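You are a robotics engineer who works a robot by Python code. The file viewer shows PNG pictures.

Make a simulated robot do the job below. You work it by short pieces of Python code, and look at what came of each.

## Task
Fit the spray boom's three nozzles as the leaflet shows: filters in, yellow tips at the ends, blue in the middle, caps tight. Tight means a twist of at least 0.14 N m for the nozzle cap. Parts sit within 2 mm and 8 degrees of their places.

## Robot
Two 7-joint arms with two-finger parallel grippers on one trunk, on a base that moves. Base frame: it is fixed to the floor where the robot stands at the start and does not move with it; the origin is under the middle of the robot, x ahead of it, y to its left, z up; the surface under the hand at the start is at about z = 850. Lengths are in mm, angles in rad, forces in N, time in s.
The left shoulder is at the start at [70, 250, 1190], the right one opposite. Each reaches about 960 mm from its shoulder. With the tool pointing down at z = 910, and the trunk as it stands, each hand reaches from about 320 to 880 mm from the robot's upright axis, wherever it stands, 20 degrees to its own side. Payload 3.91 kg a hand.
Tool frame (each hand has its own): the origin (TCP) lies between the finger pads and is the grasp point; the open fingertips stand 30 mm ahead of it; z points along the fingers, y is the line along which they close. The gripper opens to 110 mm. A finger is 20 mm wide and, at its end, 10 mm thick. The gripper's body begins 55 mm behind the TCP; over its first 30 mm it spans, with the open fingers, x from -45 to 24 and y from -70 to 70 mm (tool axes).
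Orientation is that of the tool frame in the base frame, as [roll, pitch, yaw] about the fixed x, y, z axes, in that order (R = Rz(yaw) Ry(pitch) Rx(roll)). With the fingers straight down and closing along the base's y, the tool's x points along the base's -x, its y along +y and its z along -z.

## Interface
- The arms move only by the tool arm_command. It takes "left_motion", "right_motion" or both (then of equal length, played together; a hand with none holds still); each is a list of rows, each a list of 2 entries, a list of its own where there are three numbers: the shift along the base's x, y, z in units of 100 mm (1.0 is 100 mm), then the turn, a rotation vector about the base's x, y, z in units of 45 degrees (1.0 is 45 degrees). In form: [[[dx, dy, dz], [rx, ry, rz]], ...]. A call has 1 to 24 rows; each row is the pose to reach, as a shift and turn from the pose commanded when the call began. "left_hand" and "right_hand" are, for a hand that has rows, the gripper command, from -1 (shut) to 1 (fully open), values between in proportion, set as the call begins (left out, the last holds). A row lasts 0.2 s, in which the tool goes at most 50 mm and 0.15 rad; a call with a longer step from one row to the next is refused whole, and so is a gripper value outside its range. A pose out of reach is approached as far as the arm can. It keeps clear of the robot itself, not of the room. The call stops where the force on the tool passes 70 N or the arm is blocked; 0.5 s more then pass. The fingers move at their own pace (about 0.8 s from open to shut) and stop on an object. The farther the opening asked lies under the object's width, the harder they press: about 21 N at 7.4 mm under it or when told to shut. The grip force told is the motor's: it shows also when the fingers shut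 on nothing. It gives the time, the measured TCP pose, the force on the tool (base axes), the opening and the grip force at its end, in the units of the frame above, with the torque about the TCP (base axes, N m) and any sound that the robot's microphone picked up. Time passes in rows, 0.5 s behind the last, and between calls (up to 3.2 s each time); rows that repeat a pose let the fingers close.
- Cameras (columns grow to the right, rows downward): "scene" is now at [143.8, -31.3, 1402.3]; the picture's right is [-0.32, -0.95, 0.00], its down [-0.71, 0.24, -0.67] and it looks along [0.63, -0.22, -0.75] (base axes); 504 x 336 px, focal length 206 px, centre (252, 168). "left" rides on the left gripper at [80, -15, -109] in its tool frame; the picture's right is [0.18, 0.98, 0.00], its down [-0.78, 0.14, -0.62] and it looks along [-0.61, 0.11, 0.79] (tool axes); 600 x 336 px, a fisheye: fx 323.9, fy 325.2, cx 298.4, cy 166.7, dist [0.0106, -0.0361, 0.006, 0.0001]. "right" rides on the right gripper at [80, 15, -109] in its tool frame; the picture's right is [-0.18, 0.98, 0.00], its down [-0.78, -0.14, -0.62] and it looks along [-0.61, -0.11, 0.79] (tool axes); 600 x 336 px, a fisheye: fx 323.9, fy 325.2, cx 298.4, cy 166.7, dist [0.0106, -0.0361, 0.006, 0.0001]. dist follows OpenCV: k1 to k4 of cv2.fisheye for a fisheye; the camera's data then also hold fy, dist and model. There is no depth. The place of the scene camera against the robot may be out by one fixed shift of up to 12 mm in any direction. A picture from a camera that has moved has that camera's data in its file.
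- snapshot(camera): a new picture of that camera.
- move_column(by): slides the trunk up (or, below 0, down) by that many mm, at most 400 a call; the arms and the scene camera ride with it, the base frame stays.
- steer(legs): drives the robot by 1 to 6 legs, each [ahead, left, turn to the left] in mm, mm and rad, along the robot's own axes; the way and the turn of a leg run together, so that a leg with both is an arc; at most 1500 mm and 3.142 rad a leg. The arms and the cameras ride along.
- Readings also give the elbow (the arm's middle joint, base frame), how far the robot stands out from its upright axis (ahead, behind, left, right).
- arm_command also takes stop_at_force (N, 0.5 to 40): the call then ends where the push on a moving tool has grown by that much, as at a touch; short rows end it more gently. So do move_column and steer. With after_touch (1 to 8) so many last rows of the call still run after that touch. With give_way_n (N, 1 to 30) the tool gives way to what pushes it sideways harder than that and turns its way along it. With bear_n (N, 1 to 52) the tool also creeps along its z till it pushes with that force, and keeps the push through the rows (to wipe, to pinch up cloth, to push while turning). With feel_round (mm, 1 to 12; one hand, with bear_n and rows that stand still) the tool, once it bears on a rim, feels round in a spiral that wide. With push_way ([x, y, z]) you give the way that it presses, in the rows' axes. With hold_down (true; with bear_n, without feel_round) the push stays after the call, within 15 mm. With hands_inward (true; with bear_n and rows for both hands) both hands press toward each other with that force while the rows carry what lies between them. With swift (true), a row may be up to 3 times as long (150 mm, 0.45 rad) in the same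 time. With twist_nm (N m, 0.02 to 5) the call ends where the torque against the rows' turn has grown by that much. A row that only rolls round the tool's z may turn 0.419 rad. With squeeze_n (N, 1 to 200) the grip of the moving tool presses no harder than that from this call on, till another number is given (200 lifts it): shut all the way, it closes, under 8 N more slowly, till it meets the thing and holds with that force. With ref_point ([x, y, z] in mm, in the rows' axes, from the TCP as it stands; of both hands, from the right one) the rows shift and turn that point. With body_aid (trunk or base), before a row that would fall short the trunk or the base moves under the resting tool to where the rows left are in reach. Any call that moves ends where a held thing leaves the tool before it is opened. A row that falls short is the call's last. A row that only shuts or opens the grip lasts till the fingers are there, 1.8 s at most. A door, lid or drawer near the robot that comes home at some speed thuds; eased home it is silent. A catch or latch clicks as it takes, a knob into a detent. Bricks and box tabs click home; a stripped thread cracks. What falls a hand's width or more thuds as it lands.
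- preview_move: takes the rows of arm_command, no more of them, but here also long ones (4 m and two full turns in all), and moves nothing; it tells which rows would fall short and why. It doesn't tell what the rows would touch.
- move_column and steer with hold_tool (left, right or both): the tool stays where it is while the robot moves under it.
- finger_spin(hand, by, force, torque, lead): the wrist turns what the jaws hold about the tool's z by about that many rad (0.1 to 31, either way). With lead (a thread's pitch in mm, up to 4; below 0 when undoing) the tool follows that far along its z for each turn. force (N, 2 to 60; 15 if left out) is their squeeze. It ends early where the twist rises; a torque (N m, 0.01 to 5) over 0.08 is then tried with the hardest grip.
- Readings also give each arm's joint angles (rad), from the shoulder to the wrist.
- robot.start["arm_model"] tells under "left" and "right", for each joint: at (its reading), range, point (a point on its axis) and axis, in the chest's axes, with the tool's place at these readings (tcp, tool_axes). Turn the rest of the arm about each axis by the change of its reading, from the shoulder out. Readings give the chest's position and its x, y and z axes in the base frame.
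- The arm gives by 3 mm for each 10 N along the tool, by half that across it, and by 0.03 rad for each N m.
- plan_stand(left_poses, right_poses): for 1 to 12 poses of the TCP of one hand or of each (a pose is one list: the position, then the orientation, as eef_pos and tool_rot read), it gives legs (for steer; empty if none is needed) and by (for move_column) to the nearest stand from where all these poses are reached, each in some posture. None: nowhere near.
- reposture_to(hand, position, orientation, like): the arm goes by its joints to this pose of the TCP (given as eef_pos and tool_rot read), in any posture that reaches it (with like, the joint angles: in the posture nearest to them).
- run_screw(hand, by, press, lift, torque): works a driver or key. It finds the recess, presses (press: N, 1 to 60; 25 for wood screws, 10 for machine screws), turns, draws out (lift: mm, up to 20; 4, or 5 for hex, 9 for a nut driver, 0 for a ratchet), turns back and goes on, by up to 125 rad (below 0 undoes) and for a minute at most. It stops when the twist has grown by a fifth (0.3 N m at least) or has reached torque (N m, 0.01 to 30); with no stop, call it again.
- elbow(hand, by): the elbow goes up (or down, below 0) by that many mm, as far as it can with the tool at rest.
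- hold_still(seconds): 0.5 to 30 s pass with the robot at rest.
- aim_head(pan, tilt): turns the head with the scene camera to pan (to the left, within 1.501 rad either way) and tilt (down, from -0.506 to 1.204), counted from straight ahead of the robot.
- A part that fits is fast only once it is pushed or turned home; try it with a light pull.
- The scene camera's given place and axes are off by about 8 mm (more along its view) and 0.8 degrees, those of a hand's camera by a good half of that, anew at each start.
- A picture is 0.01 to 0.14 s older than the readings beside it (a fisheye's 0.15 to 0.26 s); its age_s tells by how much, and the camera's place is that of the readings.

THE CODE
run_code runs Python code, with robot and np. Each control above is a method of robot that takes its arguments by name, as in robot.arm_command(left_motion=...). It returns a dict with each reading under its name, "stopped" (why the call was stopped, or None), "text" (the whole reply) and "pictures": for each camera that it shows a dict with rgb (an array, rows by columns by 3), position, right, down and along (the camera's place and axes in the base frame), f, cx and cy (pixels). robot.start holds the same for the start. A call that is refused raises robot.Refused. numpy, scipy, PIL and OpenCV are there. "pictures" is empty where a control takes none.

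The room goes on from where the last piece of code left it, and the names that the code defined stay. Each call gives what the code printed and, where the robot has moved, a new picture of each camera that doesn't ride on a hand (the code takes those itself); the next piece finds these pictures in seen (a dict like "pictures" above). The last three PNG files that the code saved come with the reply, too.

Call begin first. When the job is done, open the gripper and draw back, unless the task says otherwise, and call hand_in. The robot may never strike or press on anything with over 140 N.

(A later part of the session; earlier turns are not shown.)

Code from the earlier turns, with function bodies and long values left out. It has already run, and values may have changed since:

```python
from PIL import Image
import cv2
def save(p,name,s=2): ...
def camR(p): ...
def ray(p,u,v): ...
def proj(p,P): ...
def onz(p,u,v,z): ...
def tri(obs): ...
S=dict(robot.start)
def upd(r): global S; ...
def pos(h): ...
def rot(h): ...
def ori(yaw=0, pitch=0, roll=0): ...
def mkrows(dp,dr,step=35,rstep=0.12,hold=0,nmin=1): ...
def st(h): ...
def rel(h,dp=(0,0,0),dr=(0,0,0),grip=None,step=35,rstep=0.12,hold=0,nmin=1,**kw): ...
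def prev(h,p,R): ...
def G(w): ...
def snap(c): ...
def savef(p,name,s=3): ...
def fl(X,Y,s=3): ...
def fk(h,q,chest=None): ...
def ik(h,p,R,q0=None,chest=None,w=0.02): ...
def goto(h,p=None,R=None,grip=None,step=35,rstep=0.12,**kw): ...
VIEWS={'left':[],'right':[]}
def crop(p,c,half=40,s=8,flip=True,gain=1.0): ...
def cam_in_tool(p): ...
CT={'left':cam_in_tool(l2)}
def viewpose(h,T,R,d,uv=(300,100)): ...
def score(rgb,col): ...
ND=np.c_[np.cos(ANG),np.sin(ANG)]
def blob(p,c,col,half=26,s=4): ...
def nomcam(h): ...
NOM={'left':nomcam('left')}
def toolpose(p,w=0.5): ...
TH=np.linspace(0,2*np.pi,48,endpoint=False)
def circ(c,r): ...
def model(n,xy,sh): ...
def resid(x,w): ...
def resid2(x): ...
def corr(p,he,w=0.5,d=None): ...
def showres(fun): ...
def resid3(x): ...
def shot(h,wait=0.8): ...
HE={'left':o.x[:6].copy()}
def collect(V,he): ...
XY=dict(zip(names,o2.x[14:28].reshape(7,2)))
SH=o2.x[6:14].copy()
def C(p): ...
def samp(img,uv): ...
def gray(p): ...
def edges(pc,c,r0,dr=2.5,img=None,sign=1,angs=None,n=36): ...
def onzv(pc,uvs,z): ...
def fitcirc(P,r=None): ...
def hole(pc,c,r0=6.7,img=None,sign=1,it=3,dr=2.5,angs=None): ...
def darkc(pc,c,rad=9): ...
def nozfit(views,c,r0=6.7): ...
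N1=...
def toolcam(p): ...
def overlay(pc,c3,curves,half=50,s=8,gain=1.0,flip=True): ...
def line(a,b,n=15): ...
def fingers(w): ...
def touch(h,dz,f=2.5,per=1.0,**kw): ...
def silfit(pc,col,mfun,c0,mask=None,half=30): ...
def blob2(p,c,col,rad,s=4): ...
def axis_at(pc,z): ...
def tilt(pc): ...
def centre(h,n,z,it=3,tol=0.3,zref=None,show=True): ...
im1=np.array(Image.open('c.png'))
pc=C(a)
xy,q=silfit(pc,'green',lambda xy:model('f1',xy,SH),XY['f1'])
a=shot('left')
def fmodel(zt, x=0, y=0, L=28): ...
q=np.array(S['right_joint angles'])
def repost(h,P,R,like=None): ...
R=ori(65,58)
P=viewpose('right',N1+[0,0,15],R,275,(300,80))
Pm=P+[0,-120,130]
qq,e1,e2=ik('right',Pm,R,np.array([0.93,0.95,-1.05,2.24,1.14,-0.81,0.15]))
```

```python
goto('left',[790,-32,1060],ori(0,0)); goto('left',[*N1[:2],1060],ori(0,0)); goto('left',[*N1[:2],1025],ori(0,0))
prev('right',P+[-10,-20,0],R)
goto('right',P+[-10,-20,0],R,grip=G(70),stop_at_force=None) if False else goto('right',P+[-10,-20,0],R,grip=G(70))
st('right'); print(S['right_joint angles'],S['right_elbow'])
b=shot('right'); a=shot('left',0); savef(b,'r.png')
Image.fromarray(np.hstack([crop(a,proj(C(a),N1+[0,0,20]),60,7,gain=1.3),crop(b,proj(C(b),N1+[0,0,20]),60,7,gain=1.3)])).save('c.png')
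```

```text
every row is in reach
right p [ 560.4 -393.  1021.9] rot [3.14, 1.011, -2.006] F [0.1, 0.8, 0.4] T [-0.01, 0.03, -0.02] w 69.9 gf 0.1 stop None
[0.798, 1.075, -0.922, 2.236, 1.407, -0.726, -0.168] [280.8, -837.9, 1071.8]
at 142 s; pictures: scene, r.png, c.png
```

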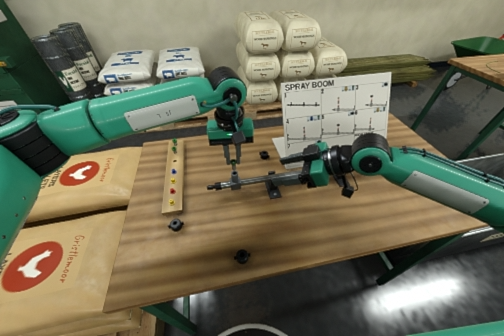

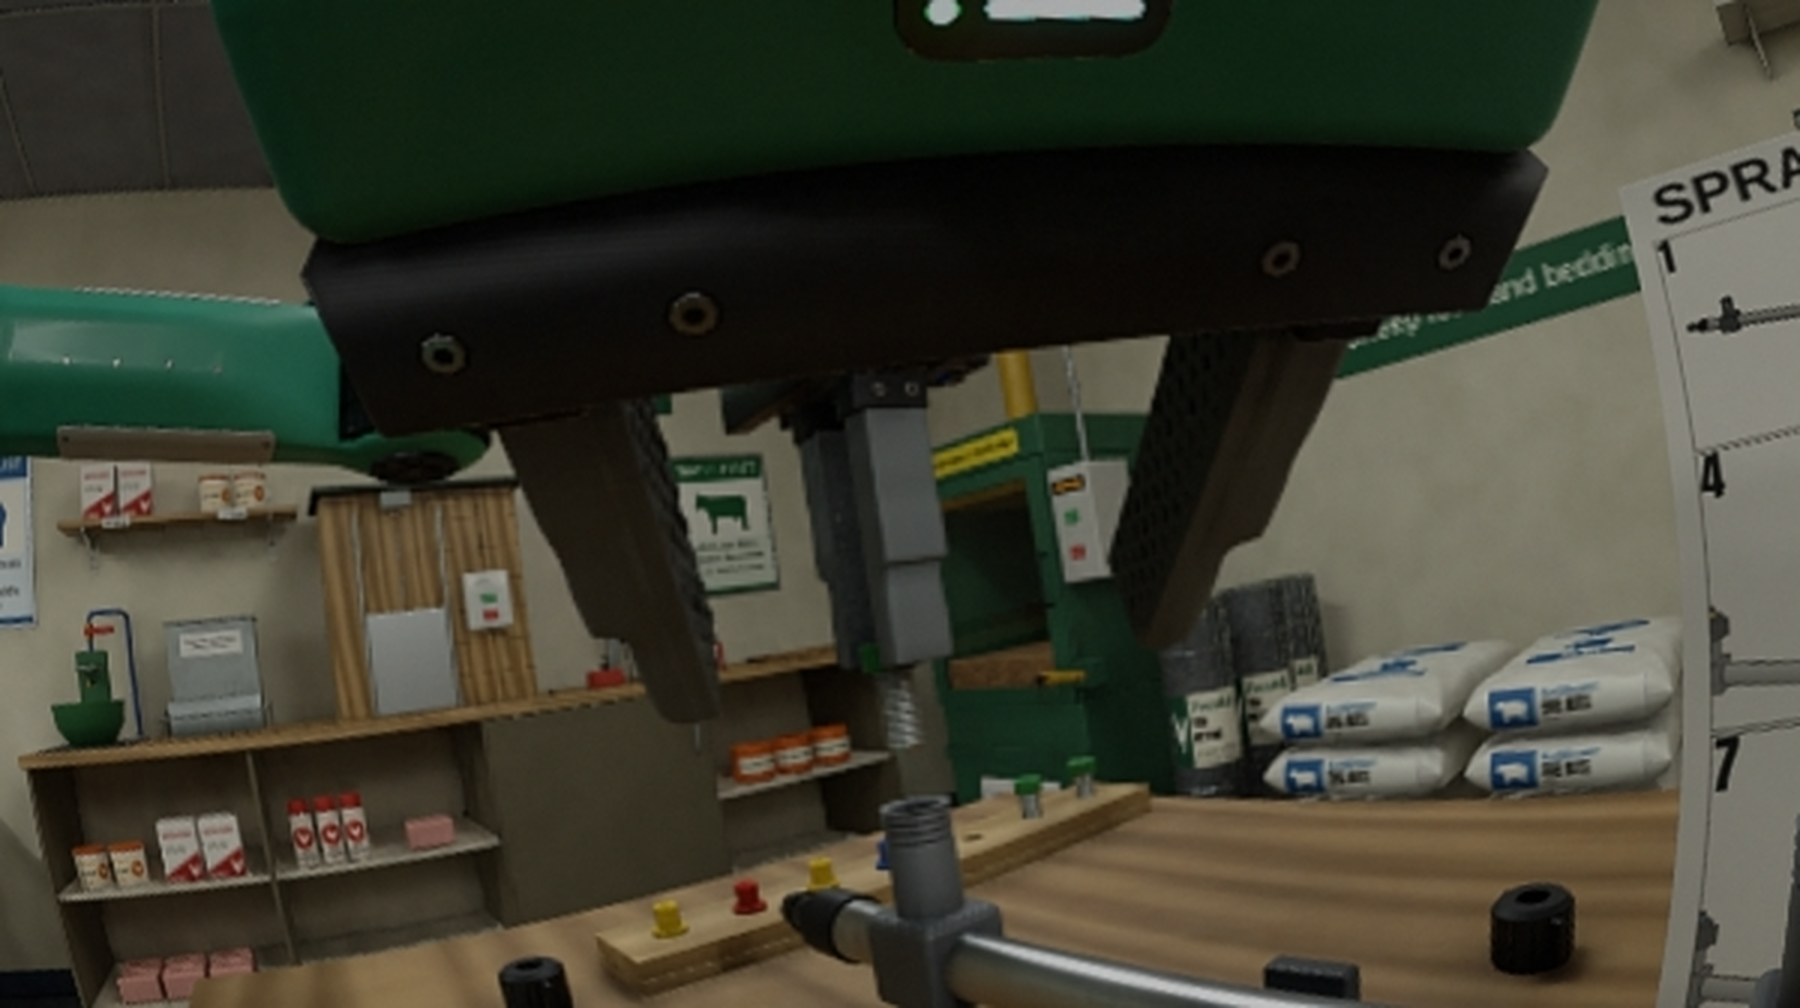

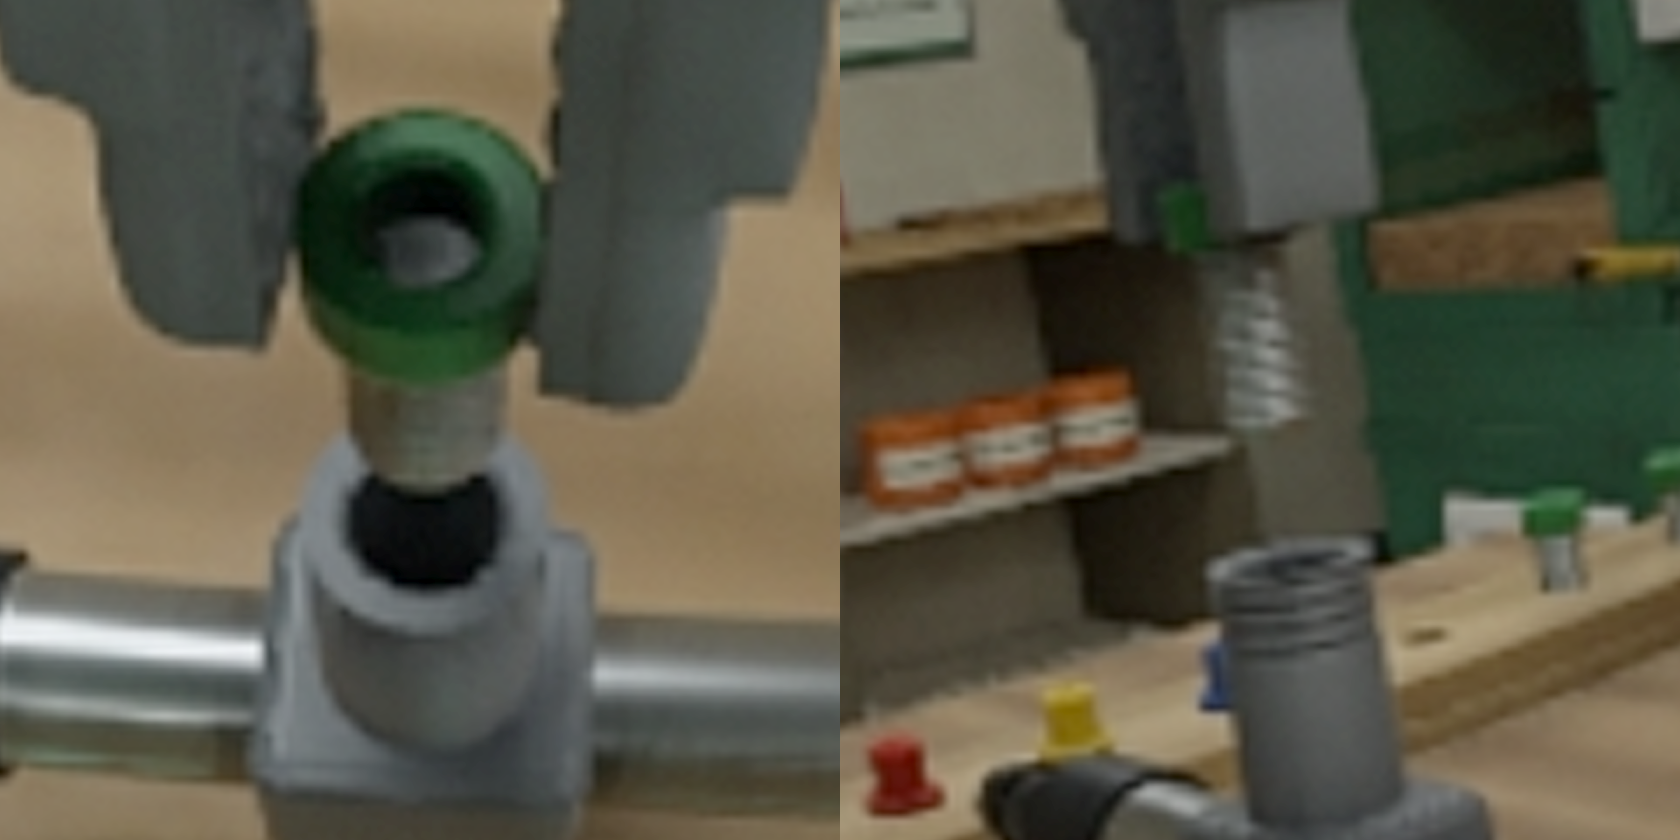

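```python
def side(pc,c,hw=30,zr=(-20,60),s=10,gain=1.4,marks=()):
    c=np.array(c,float); d=c-pc['position']; d[2]=0; d/=np.linalg.norm(d); e=np.array([d[1],-d[0],0])
    xs=np.arange(-hw,hw,1/s); zs=np.arange(zr[1],zr[0],-1/s); X,Z=np.meshgrid(xs,zs)
    P=c+X.reshape(-1,1)*e+Z.reshape(-1,1)*[0,0,1]; uv=proj(pc,P).astype(np.float32)
    im=cv2.remap(pc['rgb'],uv[:,0].reshape(X.shape),uv[:,1].reshape(X.shape),cv2.INTER_CUBIC)
    im=(255*(im/255.)**(1/gain)).astype(np.uint8)
    for z in range(int(zr[0]),int(zr[1])+1):
        y=int((zr[1]-z)*s); cv2.line(im,(0,y),(14 if z%5==0 else 6,y),(255,255,0),1)
        if z%10==0: cv2.putText(im,str(z),(16,y+4),0,0.45,(255,255,0),1)
    for m in marks:
        for y in range(0,im.shape[0],10): cv2.circle(im,(int((m+hw)*s),y),0,(255,0,0),-1)
    return im
def top(pc,c,hw=20,s=15,gain=1.3,rings=()):
    c=np.array(c,float); xs=np.arange(hw,-hw,-1/s); Y,X=np.meshgrid(xs,xs)
    P=c+np.c_[X.ravel(),Y.ravel(),0*X.ravel()]; uv=proj(pc,P).astype(np.float32)
    im=cv2.remap(pc['rgb'],uv[:,0].reshape(X.shape),uv[:,1].reshape(X.shape),cv2.INTER_CUBIC); im=(255*(im/255.)**(1/gain)).astype(np.uint8)
    for r in rings:
        for t in TH: cv2.circle(im,(int(round((hw-r*np.sin(t))*s)),int(round((hw-r*np.cos(t))*s))),1,(255,0,0),-1)
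    return im
def arcfit(pc,c,r,a0=180,span=85,dr=1.8,sign=1,img=None,fix=True):
    c=np.array(c,float); angs=np.radians(np.linspace(a0-span,a0+span,25))
    for k in range(3):
        e=edges(pc,c,r,dr,img,sign,angs); x,res=fitcirc(onzv(pc,e,c[2]),r if fix else None); c[:2]=x[:2]
    return c,x[2],res
pc=C(a); print(pc['t'],tilt(pc))
hc,r_,res=arcfit(pc,N1,7.0); print('hole',hc,res,arcfit(pc,N1,7.0,fix=False))
fb=axis_at(pc,pc['t'][2]-55)
fc,r_,res=arcfit(pc,fb,6.0,sign=0,span=90); print('filter bottom',fb,fc,res)
Image.fromarray(np.hstack([top(pc,hc,20,20,rings=(7,11)),top(pc,fb,20,20,rings=(6,)),side(C(b),N1,marks=(-11,-6,6,11))])).save('c.png')
```

```text
[ 631.08 -254.07 1024.39] [-0.07 -0.13 -0.  ]
hole [ 630.96 -253.93  949.54] 0.10698132017590023 (array([ 631.02, -253.93,  949.54]), np.float64(7.052019760836241), np.float64(0.09565595127569804))
filter bottom [ 631.2  -254.14  969.39] [ 630.9  -254.01  969.39] 0.15097585551105208
at 142 s; pictures: none, as the robot has not moved
```

View /workdir/runs/start0/c.png

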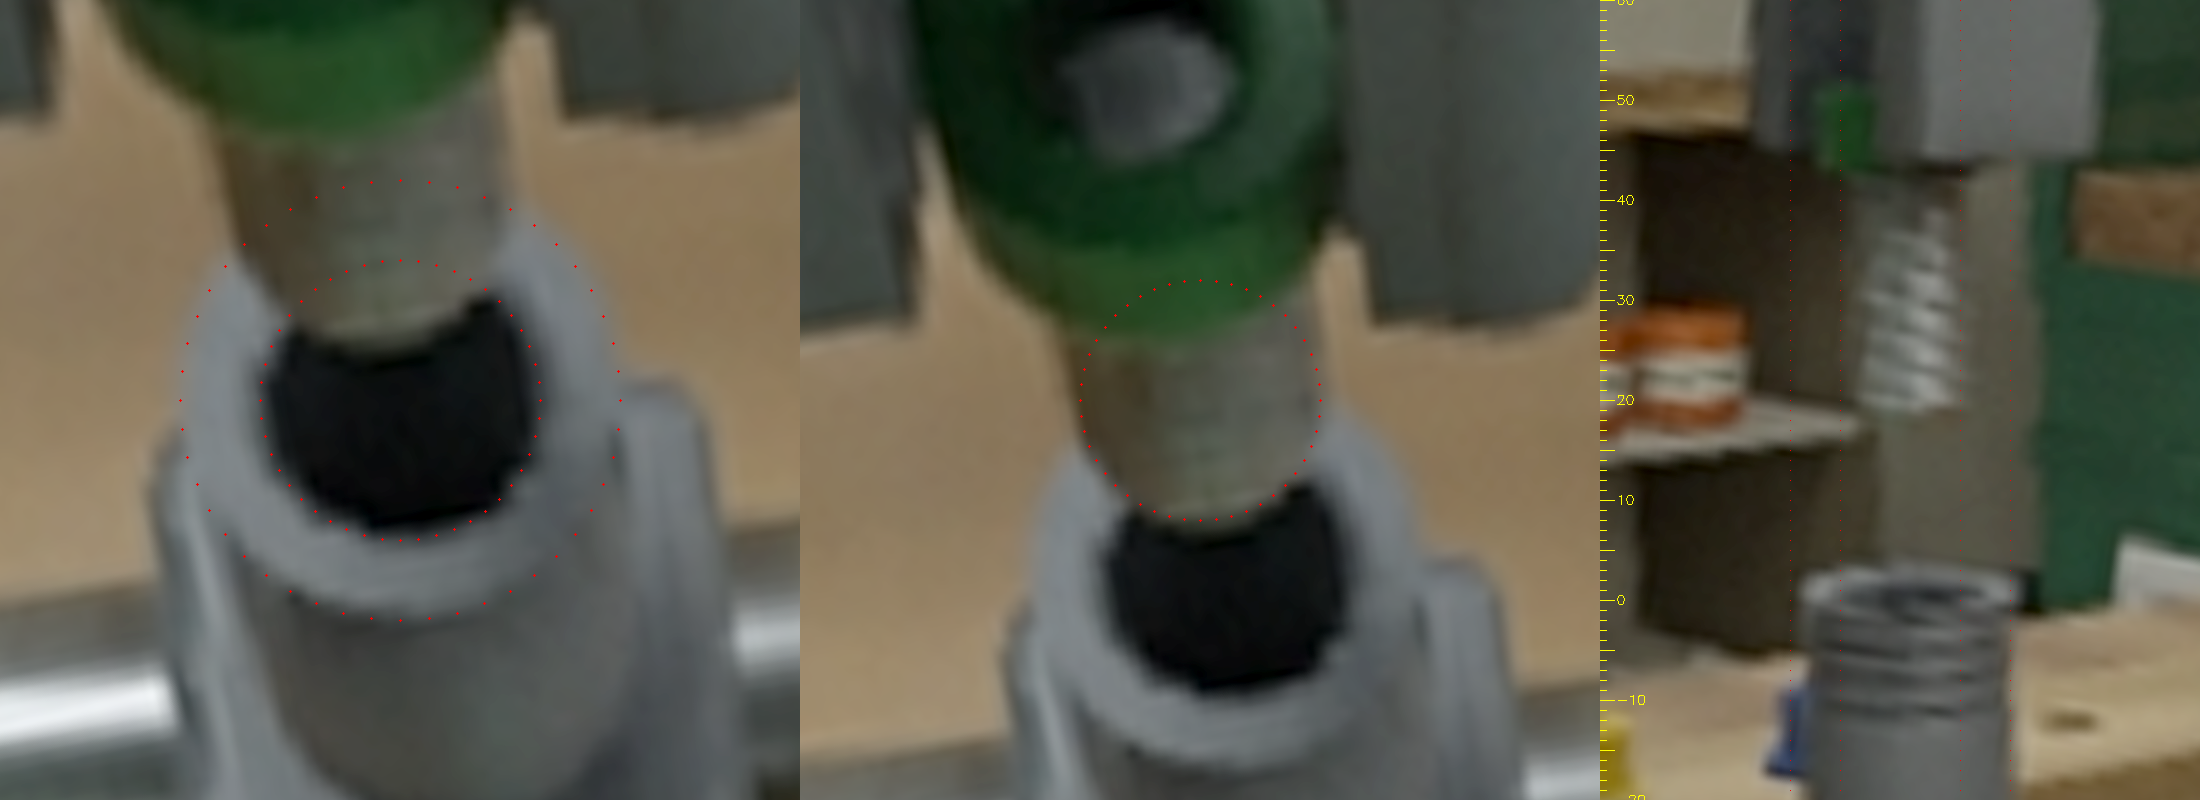

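```python
def look(N,zr=(-15,50),wait=0.8,marks=(-11,11)):
    a=shot('left',wait); b=shot('right',0); pc=C(a)
    im1=crop(a,proj(pc,np.array(N)+[0,0,15]),50,7,gain=1.3); im2=side(C(b),N,hw=35,zr=(zr[0],zr[0]+70),marks=marks)
    Image.fromarray(np.hstack([im1,im2[:700]])).save('c.png'); st('left'); print('t',pc['t'],'tilt',tilt(pc)); return pc
rel('left',(0,0,-14),nmin=4,stop_at_force=4); st('left')
r=touch('left',-24,3,1.2); st('left')
pc=look(N1)
```

```text
left p [ 630.7 -253.6 1011.5] rot [-3.14, 0.002, 3.136] F [0.1, 0.7, -0.5] T [-0.02, 0.02, 0.0] w 17.2 gf 11.5 stop None
left p [ 629.6 -253.7  987.2] rot [-3.14, 0.002, 3.136] F [0.2, 0.7, -0.5] T [-0.04, -0.01, -0.04] w 17.2 gf 12.0 stop None
left p [ 629.5 -253.6  987.3] rot [-3.14, 0.002, 3.136] F [-0.4, 0.6, 0.6] T [-0.02, 0.01, 0.02] w 17.2 gf 11.9 stop None
t [ 630.33 -253.95  987.25] tilt [-0.13 -0.11 -0.  ]
at 148 s; pictures: scene, c.png
```

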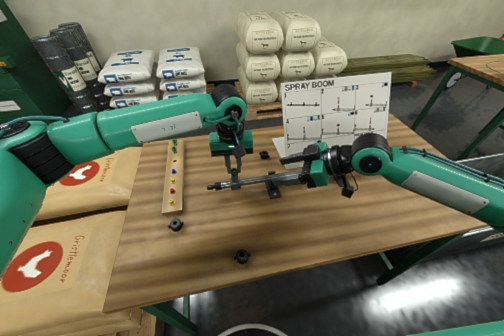

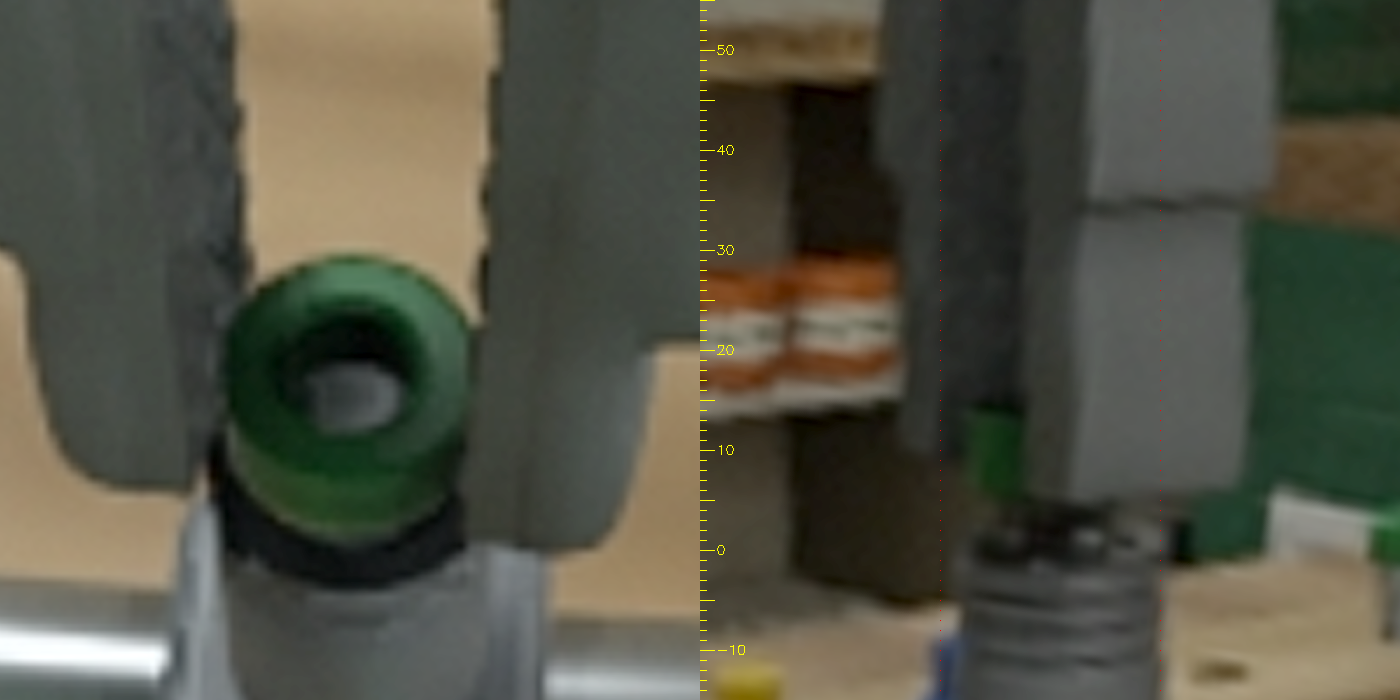

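```python
r=rel('left',(0.6,0,-10),nmin=14,stop_at_force=3); st('left')
pc=look(N1); i1=np.array(Image.open('c.png')); Image.fromarray(i1).save('c0.png')
if pc['t'][2]<982.5:
    rel('left',grip=G(30),hold=3); rel('left',(0,0,25),nmin=4); pc=look(N1)
```

```text
left p [ 630.5 -252.5  981.3] rot [-3.14, 0.002, 3.136] F [0.1, 0.0, 0.0] T [-0.02, 0.01, 0.02] w 17.2 gf 12.3 stop stopped in row 11 (left hand): the force on the tool changed by as much as was asked; the commanded pose now lies on the row's line, as far along as the tool got
left p [ 630.5 -252.5  981.3] rot [-3.14, 0.002, 3.136] F [0.0, -0.2, 0.0] T [0.03, -0.02, -0.02] w 17.2 gf 11.9 stop None
t [ 631.14 -252.5   981.02] tilt [-0.13 -0.09 -0.  ]
left p [ 631.  -254.1 1007. ] rot [3.142, 0.002, 3.136] F [0.6, -0.8, -0.7] T [0.01, 0.02, 0.0] w 30.1 gf 0.1 stop None
t [ 630.76 -252.8  1007.41] tilt [-0.04 -0.1  -0.  ]
at 155 s; pictures: scene, c0.png, c.png
```

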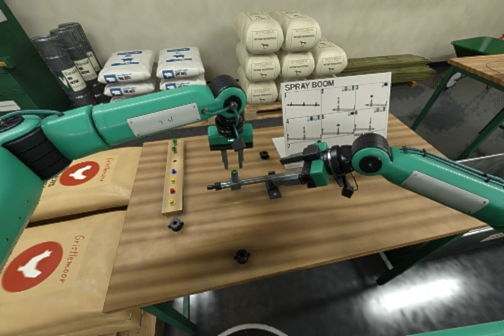

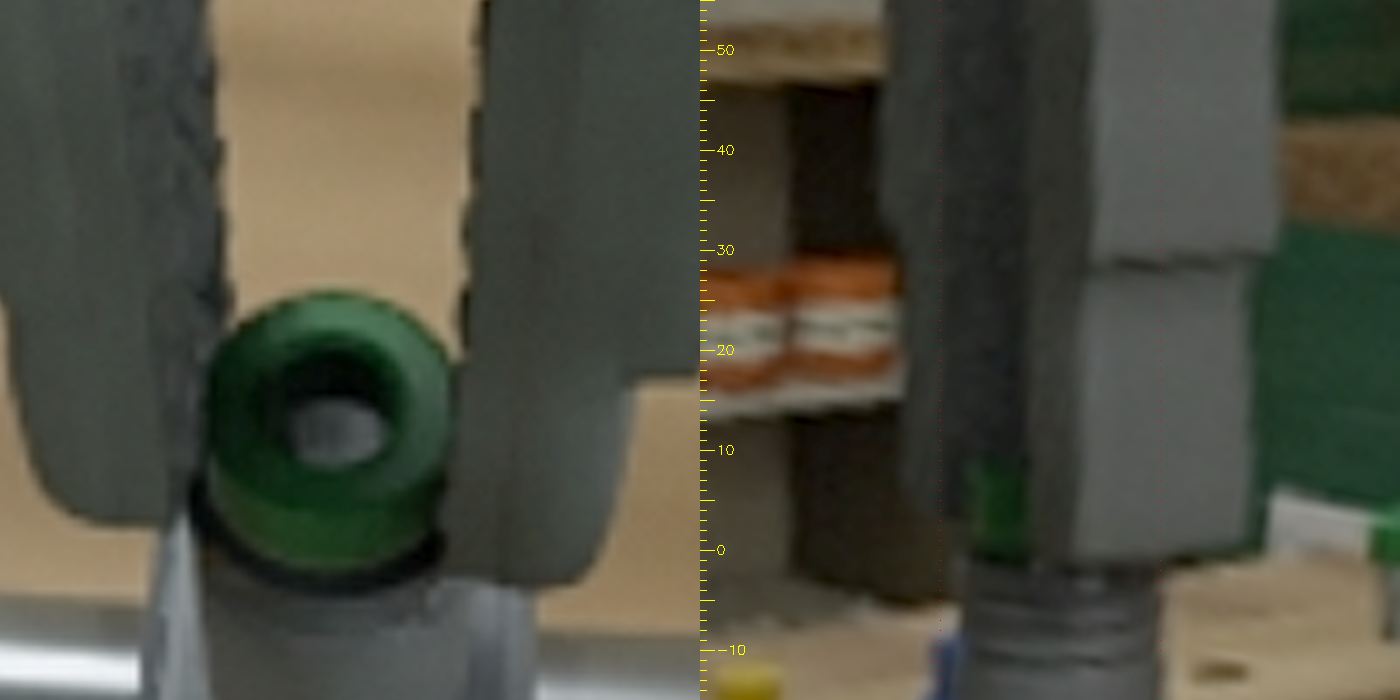

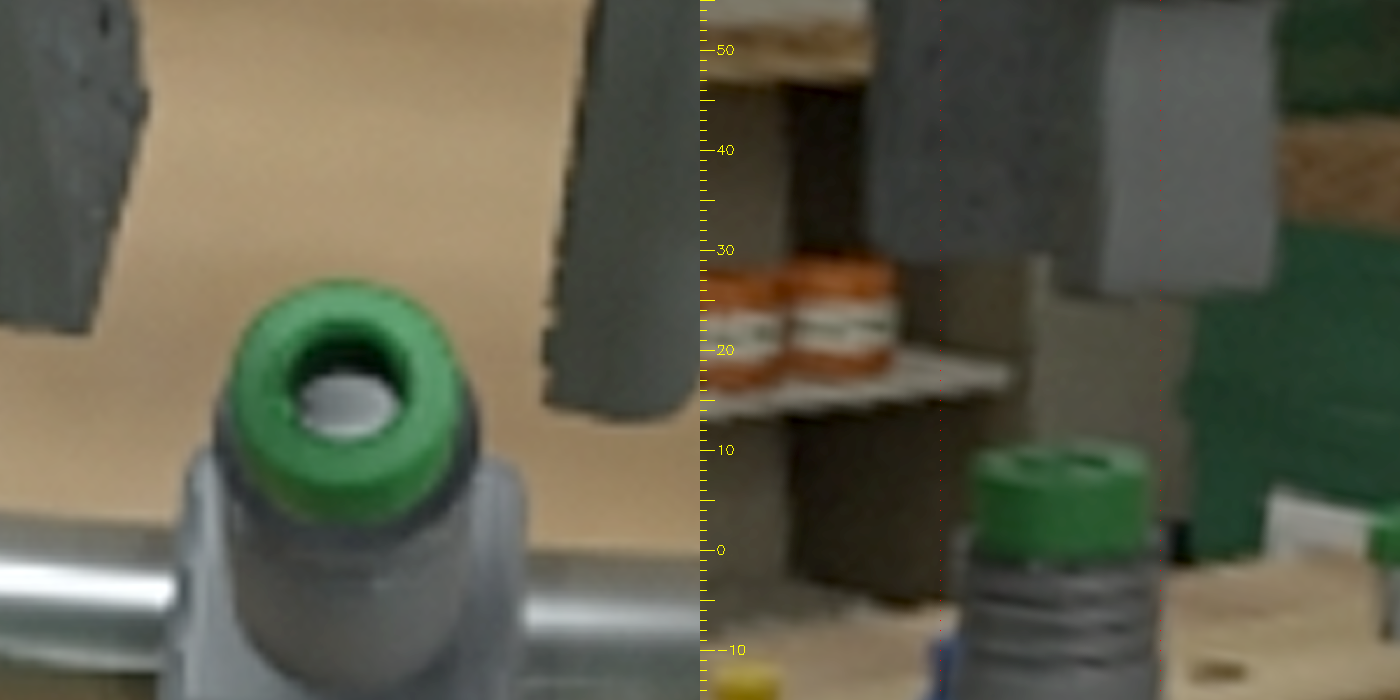

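```python
rel('left',(0,0,50)); goto('left',[*XY['y2'],1040],ori(0,0),grip=G(32)); goto('left',[*XY['y2'],920],ori(0,0))
pc,xy=centre('left','y2',920); i1=np.array(Image.open('c.png'))
rel('left',(0,0,902.8-pc['t'][2]),nmin=4,stop_at_force=5); st('left')
pc,xy=centre('left','y2',902.8)
Image.fromarray(np.hstack([i1,np.array(Image.open('c.png'))])).save('c.png')
```

```text
y2 xy [687.2  -42.48] fit [-0.79  2.34] off [-1.04 -0.15] z 921.83 tilt [-0.01  0.07  0.  ]
y2 xy [687.9  -42.89] fit [-0.73  2.59] off [0.36 0.05] z 920.6 tilt [ 0.05  0.11 -0.  ]
y2 xy [687.98 -42.81] fit [-0.54  2.66] off [0.43 0.14] z 920.6 tilt [ 0.05  0.11 -0.  ]
left p [688.5 -43.4 901.9] rot [3.141, -0.001, -3.139] F [0.3, -0.1, -0.3] T [-0.02, -0.02, 0.01] w 31.9 gf 0.1 stop None
y2 xy [687.83 -42.89] fit [0.17 2.87] off [-0.23  0.42] z 901.39 tilt [ 0.    0.07 -0.  ]
y2 xy [688.16 -42.97] fit [0.33 2.54] off [-0.54 -0.49] z 902.35 tilt [-0.02  0.06  0.  ]
y2 xy [688.51 -43.01] fit [0.11 2.66] off [0.4  0.41] z 902.63 tilt [-0.01  0.07  0.  ]
at 167 s; pictures: scene, c.png
```

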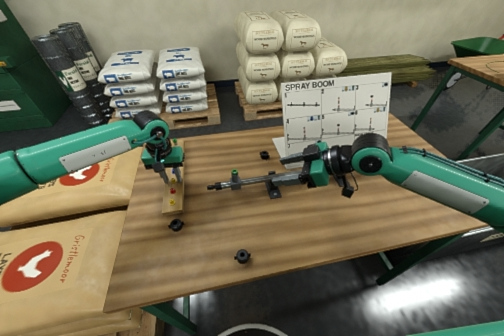

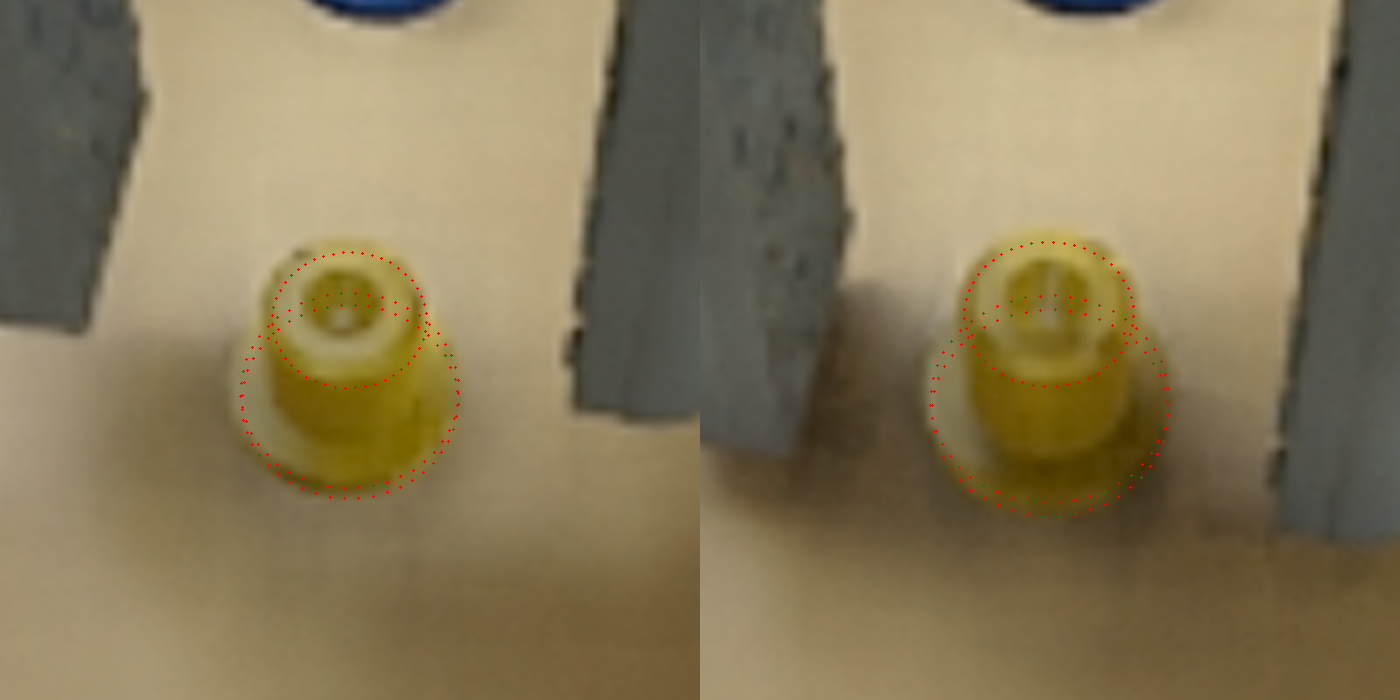

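```python
rel('left',(0.4,0.5,0.3))
rel('left',grip=-1,squeeze_n=14,hold=8); a=shot('left'); st('left'); GT=C(a); print(GT['t'])
i1=crop(a,proj(toolcam(a),(0,0,28)),50,7,gain=1.3)
rel('left',(0,0,20),nmin=10,stop_at_force=6); st('left'); rel('left',(0,0,40)); a=shot('left'); st('left')
Image.fromarray(np.hstack([i1,crop(a,proj(toolcam(a),(0,0,28)),50,7,gain=1.3)])).save('c0.png')
goto('left',[680,-50,1040],ori(0,0)); goto('left',[*N1[:2],1040],ori(0,0)); goto('left',[*N1[:2],1012],ori(0,0)); pc=look(N1)
```

```text
left p [687.7 -43.6 903.3] rot [-3.137, -0.002, 3.139] F [0.4, 0.4, -0.1] T [-0.04, 0.02, 0.03] w 10.8 gf 14.0 stop None
[687.66 -42.31 903.26]
left p [687.9 -44.  924.1] rot [-3.137, -0.002, 3.139] F [0.2, -0.3, 0.3] T [-0.02, 0.03, 0.0] w 10.8 gf 13.7 stop None
left p [688.3 -44.5 962.7] rot [-3.137, -0.002, 3.139] F [0.5, 0.7, 0.0] T [0.01, -0.03, -0.01] w 10.8 gf 13.8 stop None
left p [ 629.9 -253.6 1011.8] rot [-3.139, 0.001, -3.135] F [-0.5, -0.4, 0.6] T [0.01, -0.01, -0.02] w 10.8 gf 13.5 stop None
t [ 630.23 -253.76 1011.93] tilt [-0.11  0.01  0.  ]
at 180 s; pictures: scene, c0.png, c.png
```

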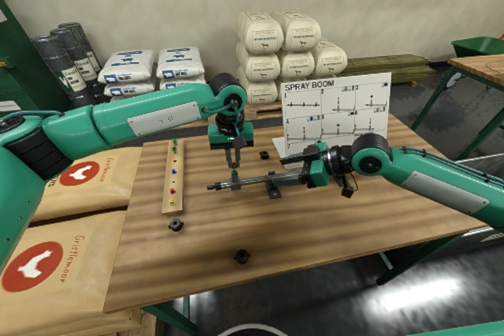

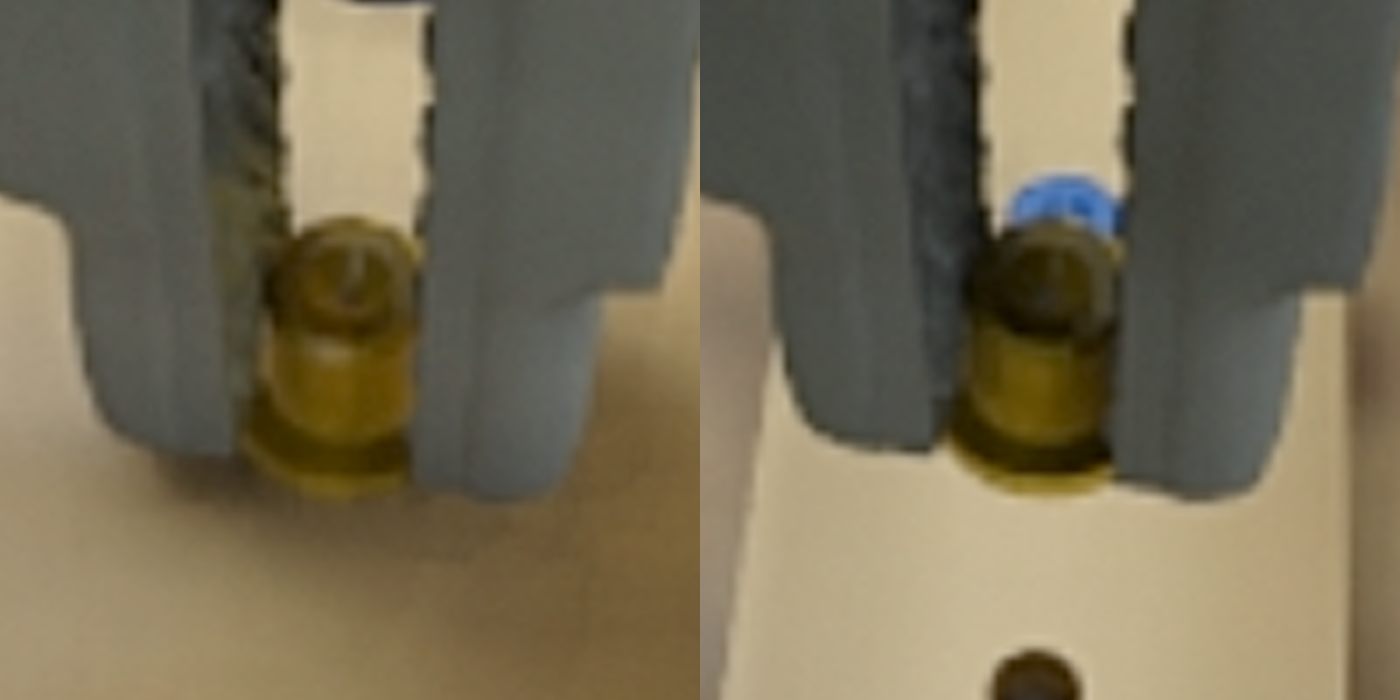

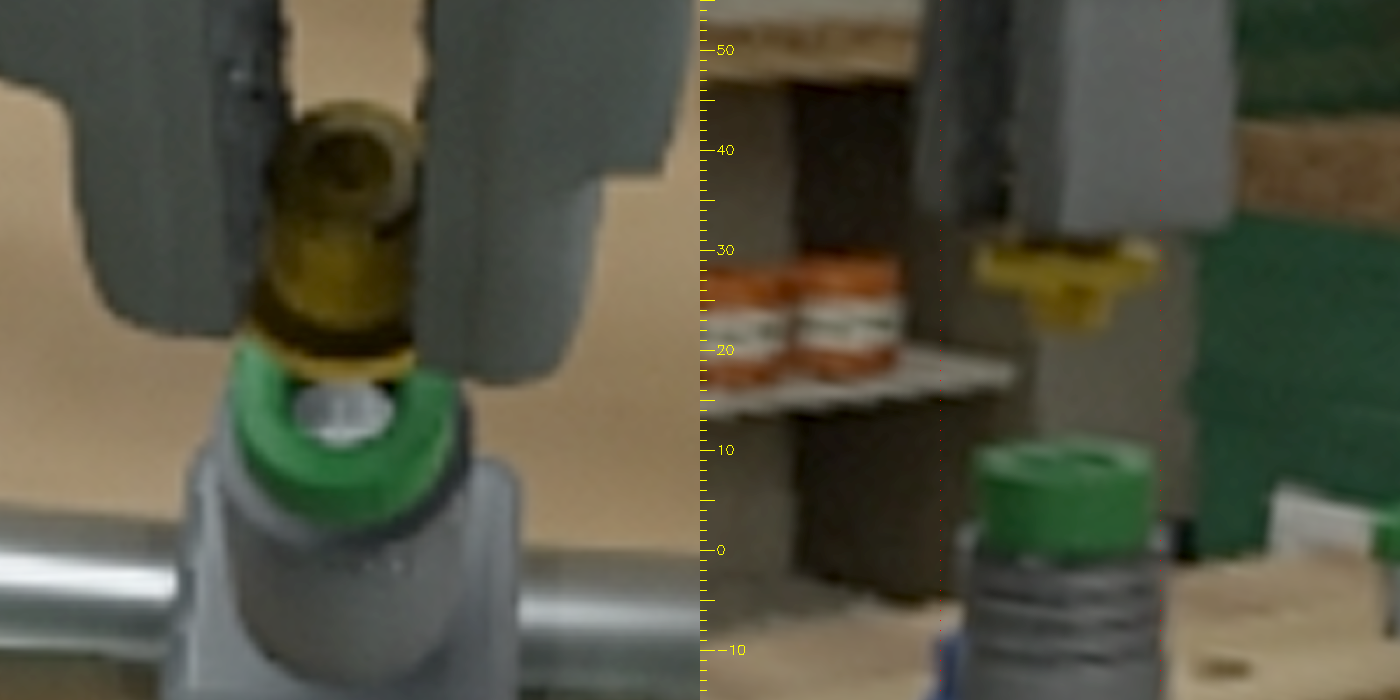

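```python
MK=(ND[:,1]<0.1)  # near side of outlines (towards the top of the raw picture)
def seatedfilter(pc,N):
    mf=lambda xy:np.vstack([circ((*xy,N[2]),8.5),circ((*xy,N[2]+8),8.5)])
    c,r_,res=arcfit(pc,(*N[:2],N[2]),8.5,span=75,sign=-1,img=score(pc['rgb'],'green'))
    c2,r_,res2=arcfit(pc,(*N[:2],N[2]+8),5.0,span=80,sign=1,img=score(pc['rgb'],'green'),dr=1.5,fix=False)
    print('filter outer',c,round(res,2),'hole',c2,round(r_,2),round(res2,2)); return c,c2
c,c2=seatedfilter(pc,N1)
tb=axis_at(pc,pc['t'][2]-34.9); tt=axis_at(pc,pc['t'][2]-19.5); print(tb)
Image.fromarray(np.hstack([top(pc,c2,15,20,rings=(5,8.5)),top(pc,tb,15,20,rings=(8.7,)),top(pc,tt,15,20,rings=(6,3),gain=1.8)])).save('c.png')
```

```text
filter outer [ 631.19 -252.98  949.54] 0.35 hole [ 629.77 -253.33  957.54] 4.2 0.07
[ 630.22 -253.83  977.03]
at 180 s; pictures: c.png
```

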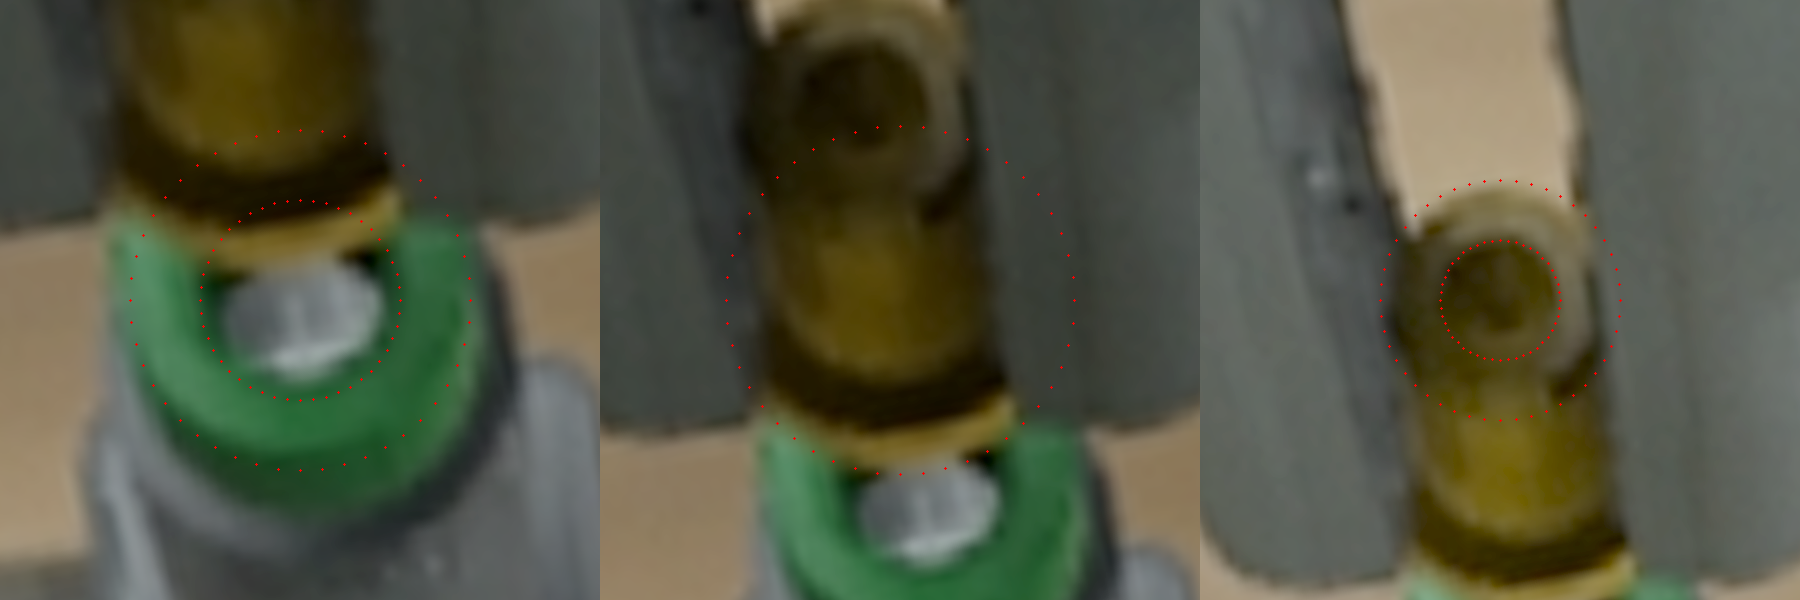

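```python
rel('left',(0.4,0.4,-12),nmin=4,stop_at_force=4); pc=look(N1); Image.open('c.png').save('c0.png')
r=touch('left',-11,2.5,0.7); st('left'); pc=look(N1)
```

```text
left p [ 630.9 -253.7 1000.9] rot [-3.139, 0.001, -3.135] F [0.7, 0.3, 0.6] T [-0.03, -0.02, 0.01] w 10.8 gf 13.8 stop None
t [ 630.88 -253.17 1000.7 ] tilt [-0.07  0.01  0.  ]
left p [ 631.9 -253.   993.7] rot [-3.139, 0.0, -3.135] F [-0.1, 0.3, 0.1] T [-0.01, -0.02, 0.0] w 10.8 gf 13.7 stop stopped in row 13 (left hand): the force on the tool changed by as much as was asked; the commanded pose now lies on the row's line, as far along as the tool got
left p [ 631.9 -253.   993.7] rot [-3.139, 0.001, -3.135] F [-0.7, 0.0, 0.2] T [-0.03, 0.01, -0.01] w 10.8 gf 13.6 stop None
t [ 631.72 -252.5   993.8 ] tilt [-0.12 -0.01 -0.  ]
at 186 s; pictures: scene, c0.png, c.png
```

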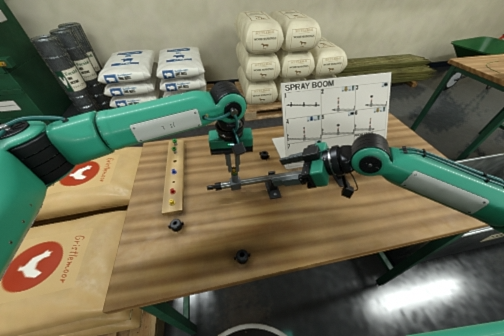

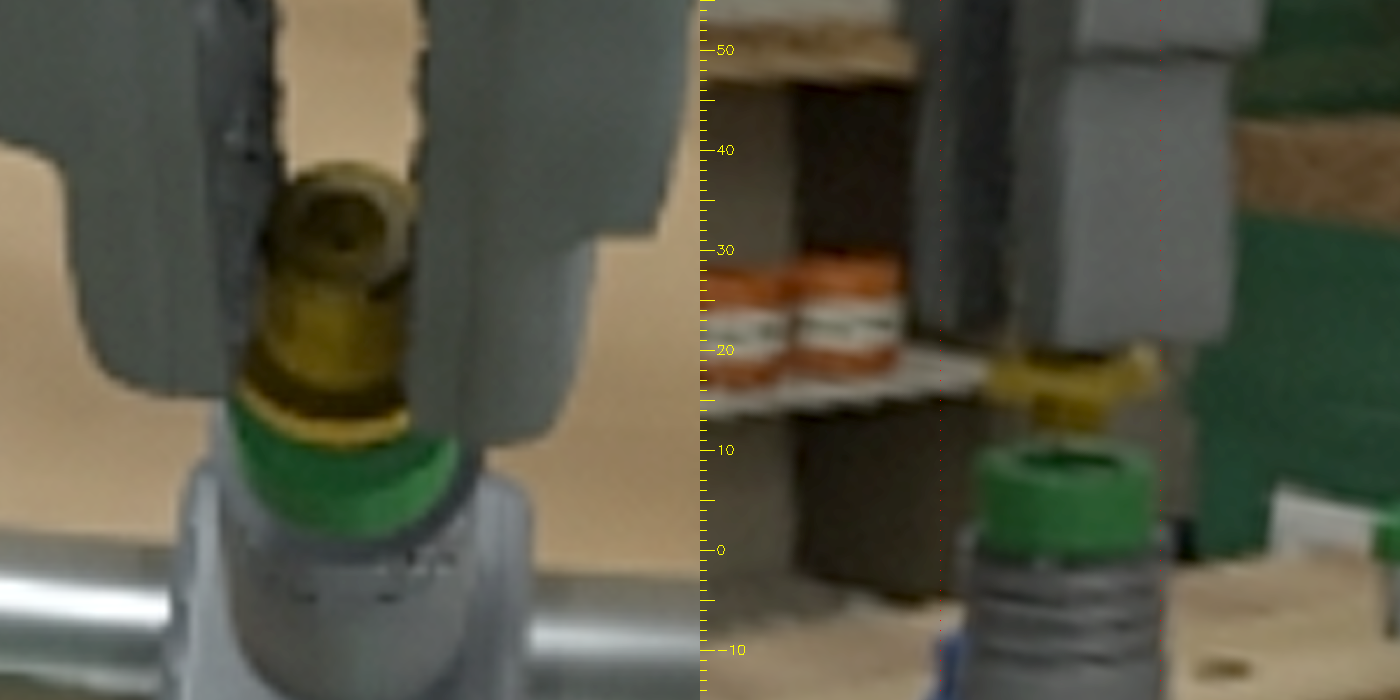

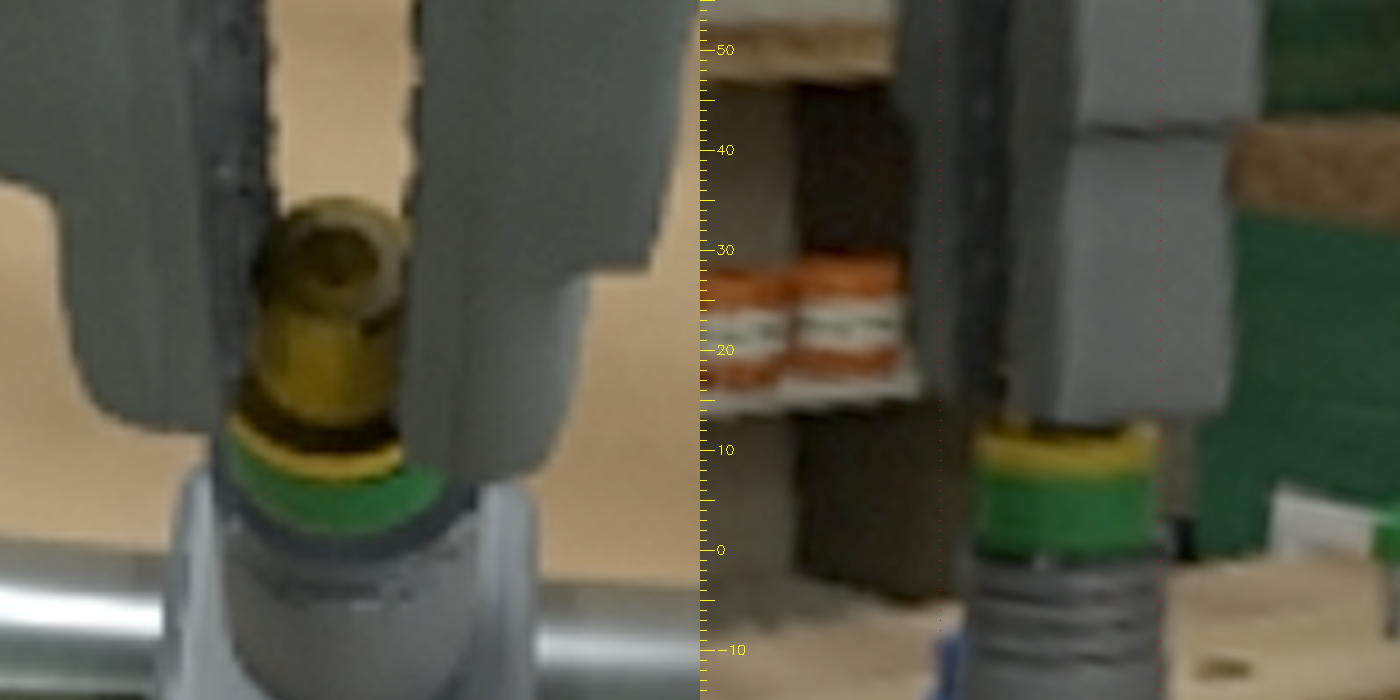

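```python
rel('left',grip=G(28),hold=3); rel('left',(0,0,35),nmin=5); pc=look(N1); Image.open('c.png').save('c0.png')
rel('left',(0,0,30))
CA=np.array([527,-72,870.])
goto('left',[540,-90,1040],ori(0,0),grip=G(80))
CV=[]
for y,pi,d,uv in [(0,0,200,(300,90)),(0,40,220,(300,90)),(60,0,200,(300,90)),(120,0,200,(300,90)),(175,0,200,(300,90))]:
    R=ori(y,pi); P=viewpose('left',CA,R,d,uv); print(P); goto('left',P,R); CV.append(shot('left'))
Image.fromarray(np.hstack([crop(p,proj(C(p),CA-[0,0,5]),45,4,gain=1.8) for p in CV])).save('c.png')
```

```text
left p [ 630.1 -252.6 1027.6] rot [-3.14, 0.0, -3.135] F [1.0, -0.4, -1.5] T [0.02, -0.01, -0.03] w 28.0 gf 0.1 stop None
t [ 630.56 -253.03 1028.57] tilt [-0.04  0.06  0.  ]
[524.76 -73.44 943.57]
[460.05 -74.99 933.62]
SHORT [-13.35   0.21  -1.18] time_s: 194.9
left_eef_pos: [473.4, -75.2, 934.8]
left_tool_rot: [3.137, 0.578, 3.139]
left_force: [-0.5, 0.3, 0.7]
left_ft_torque: [-0.01, -0.05, 0.01]
left_grip_width: 79.9
left_grip_force: 0.0
left_joint angles: [1.229, 0.866, -1.662, 2.517, -2.564, 1.604, -1.484]
left_elbow: [381.0, 297.6, 1110.
[527.13 -74.66 943.57]
[529.37 -73.22 943.57]
[529.36 -70.76 943.57]
at 205 s; pictures: scene, c0.png, c.png
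```

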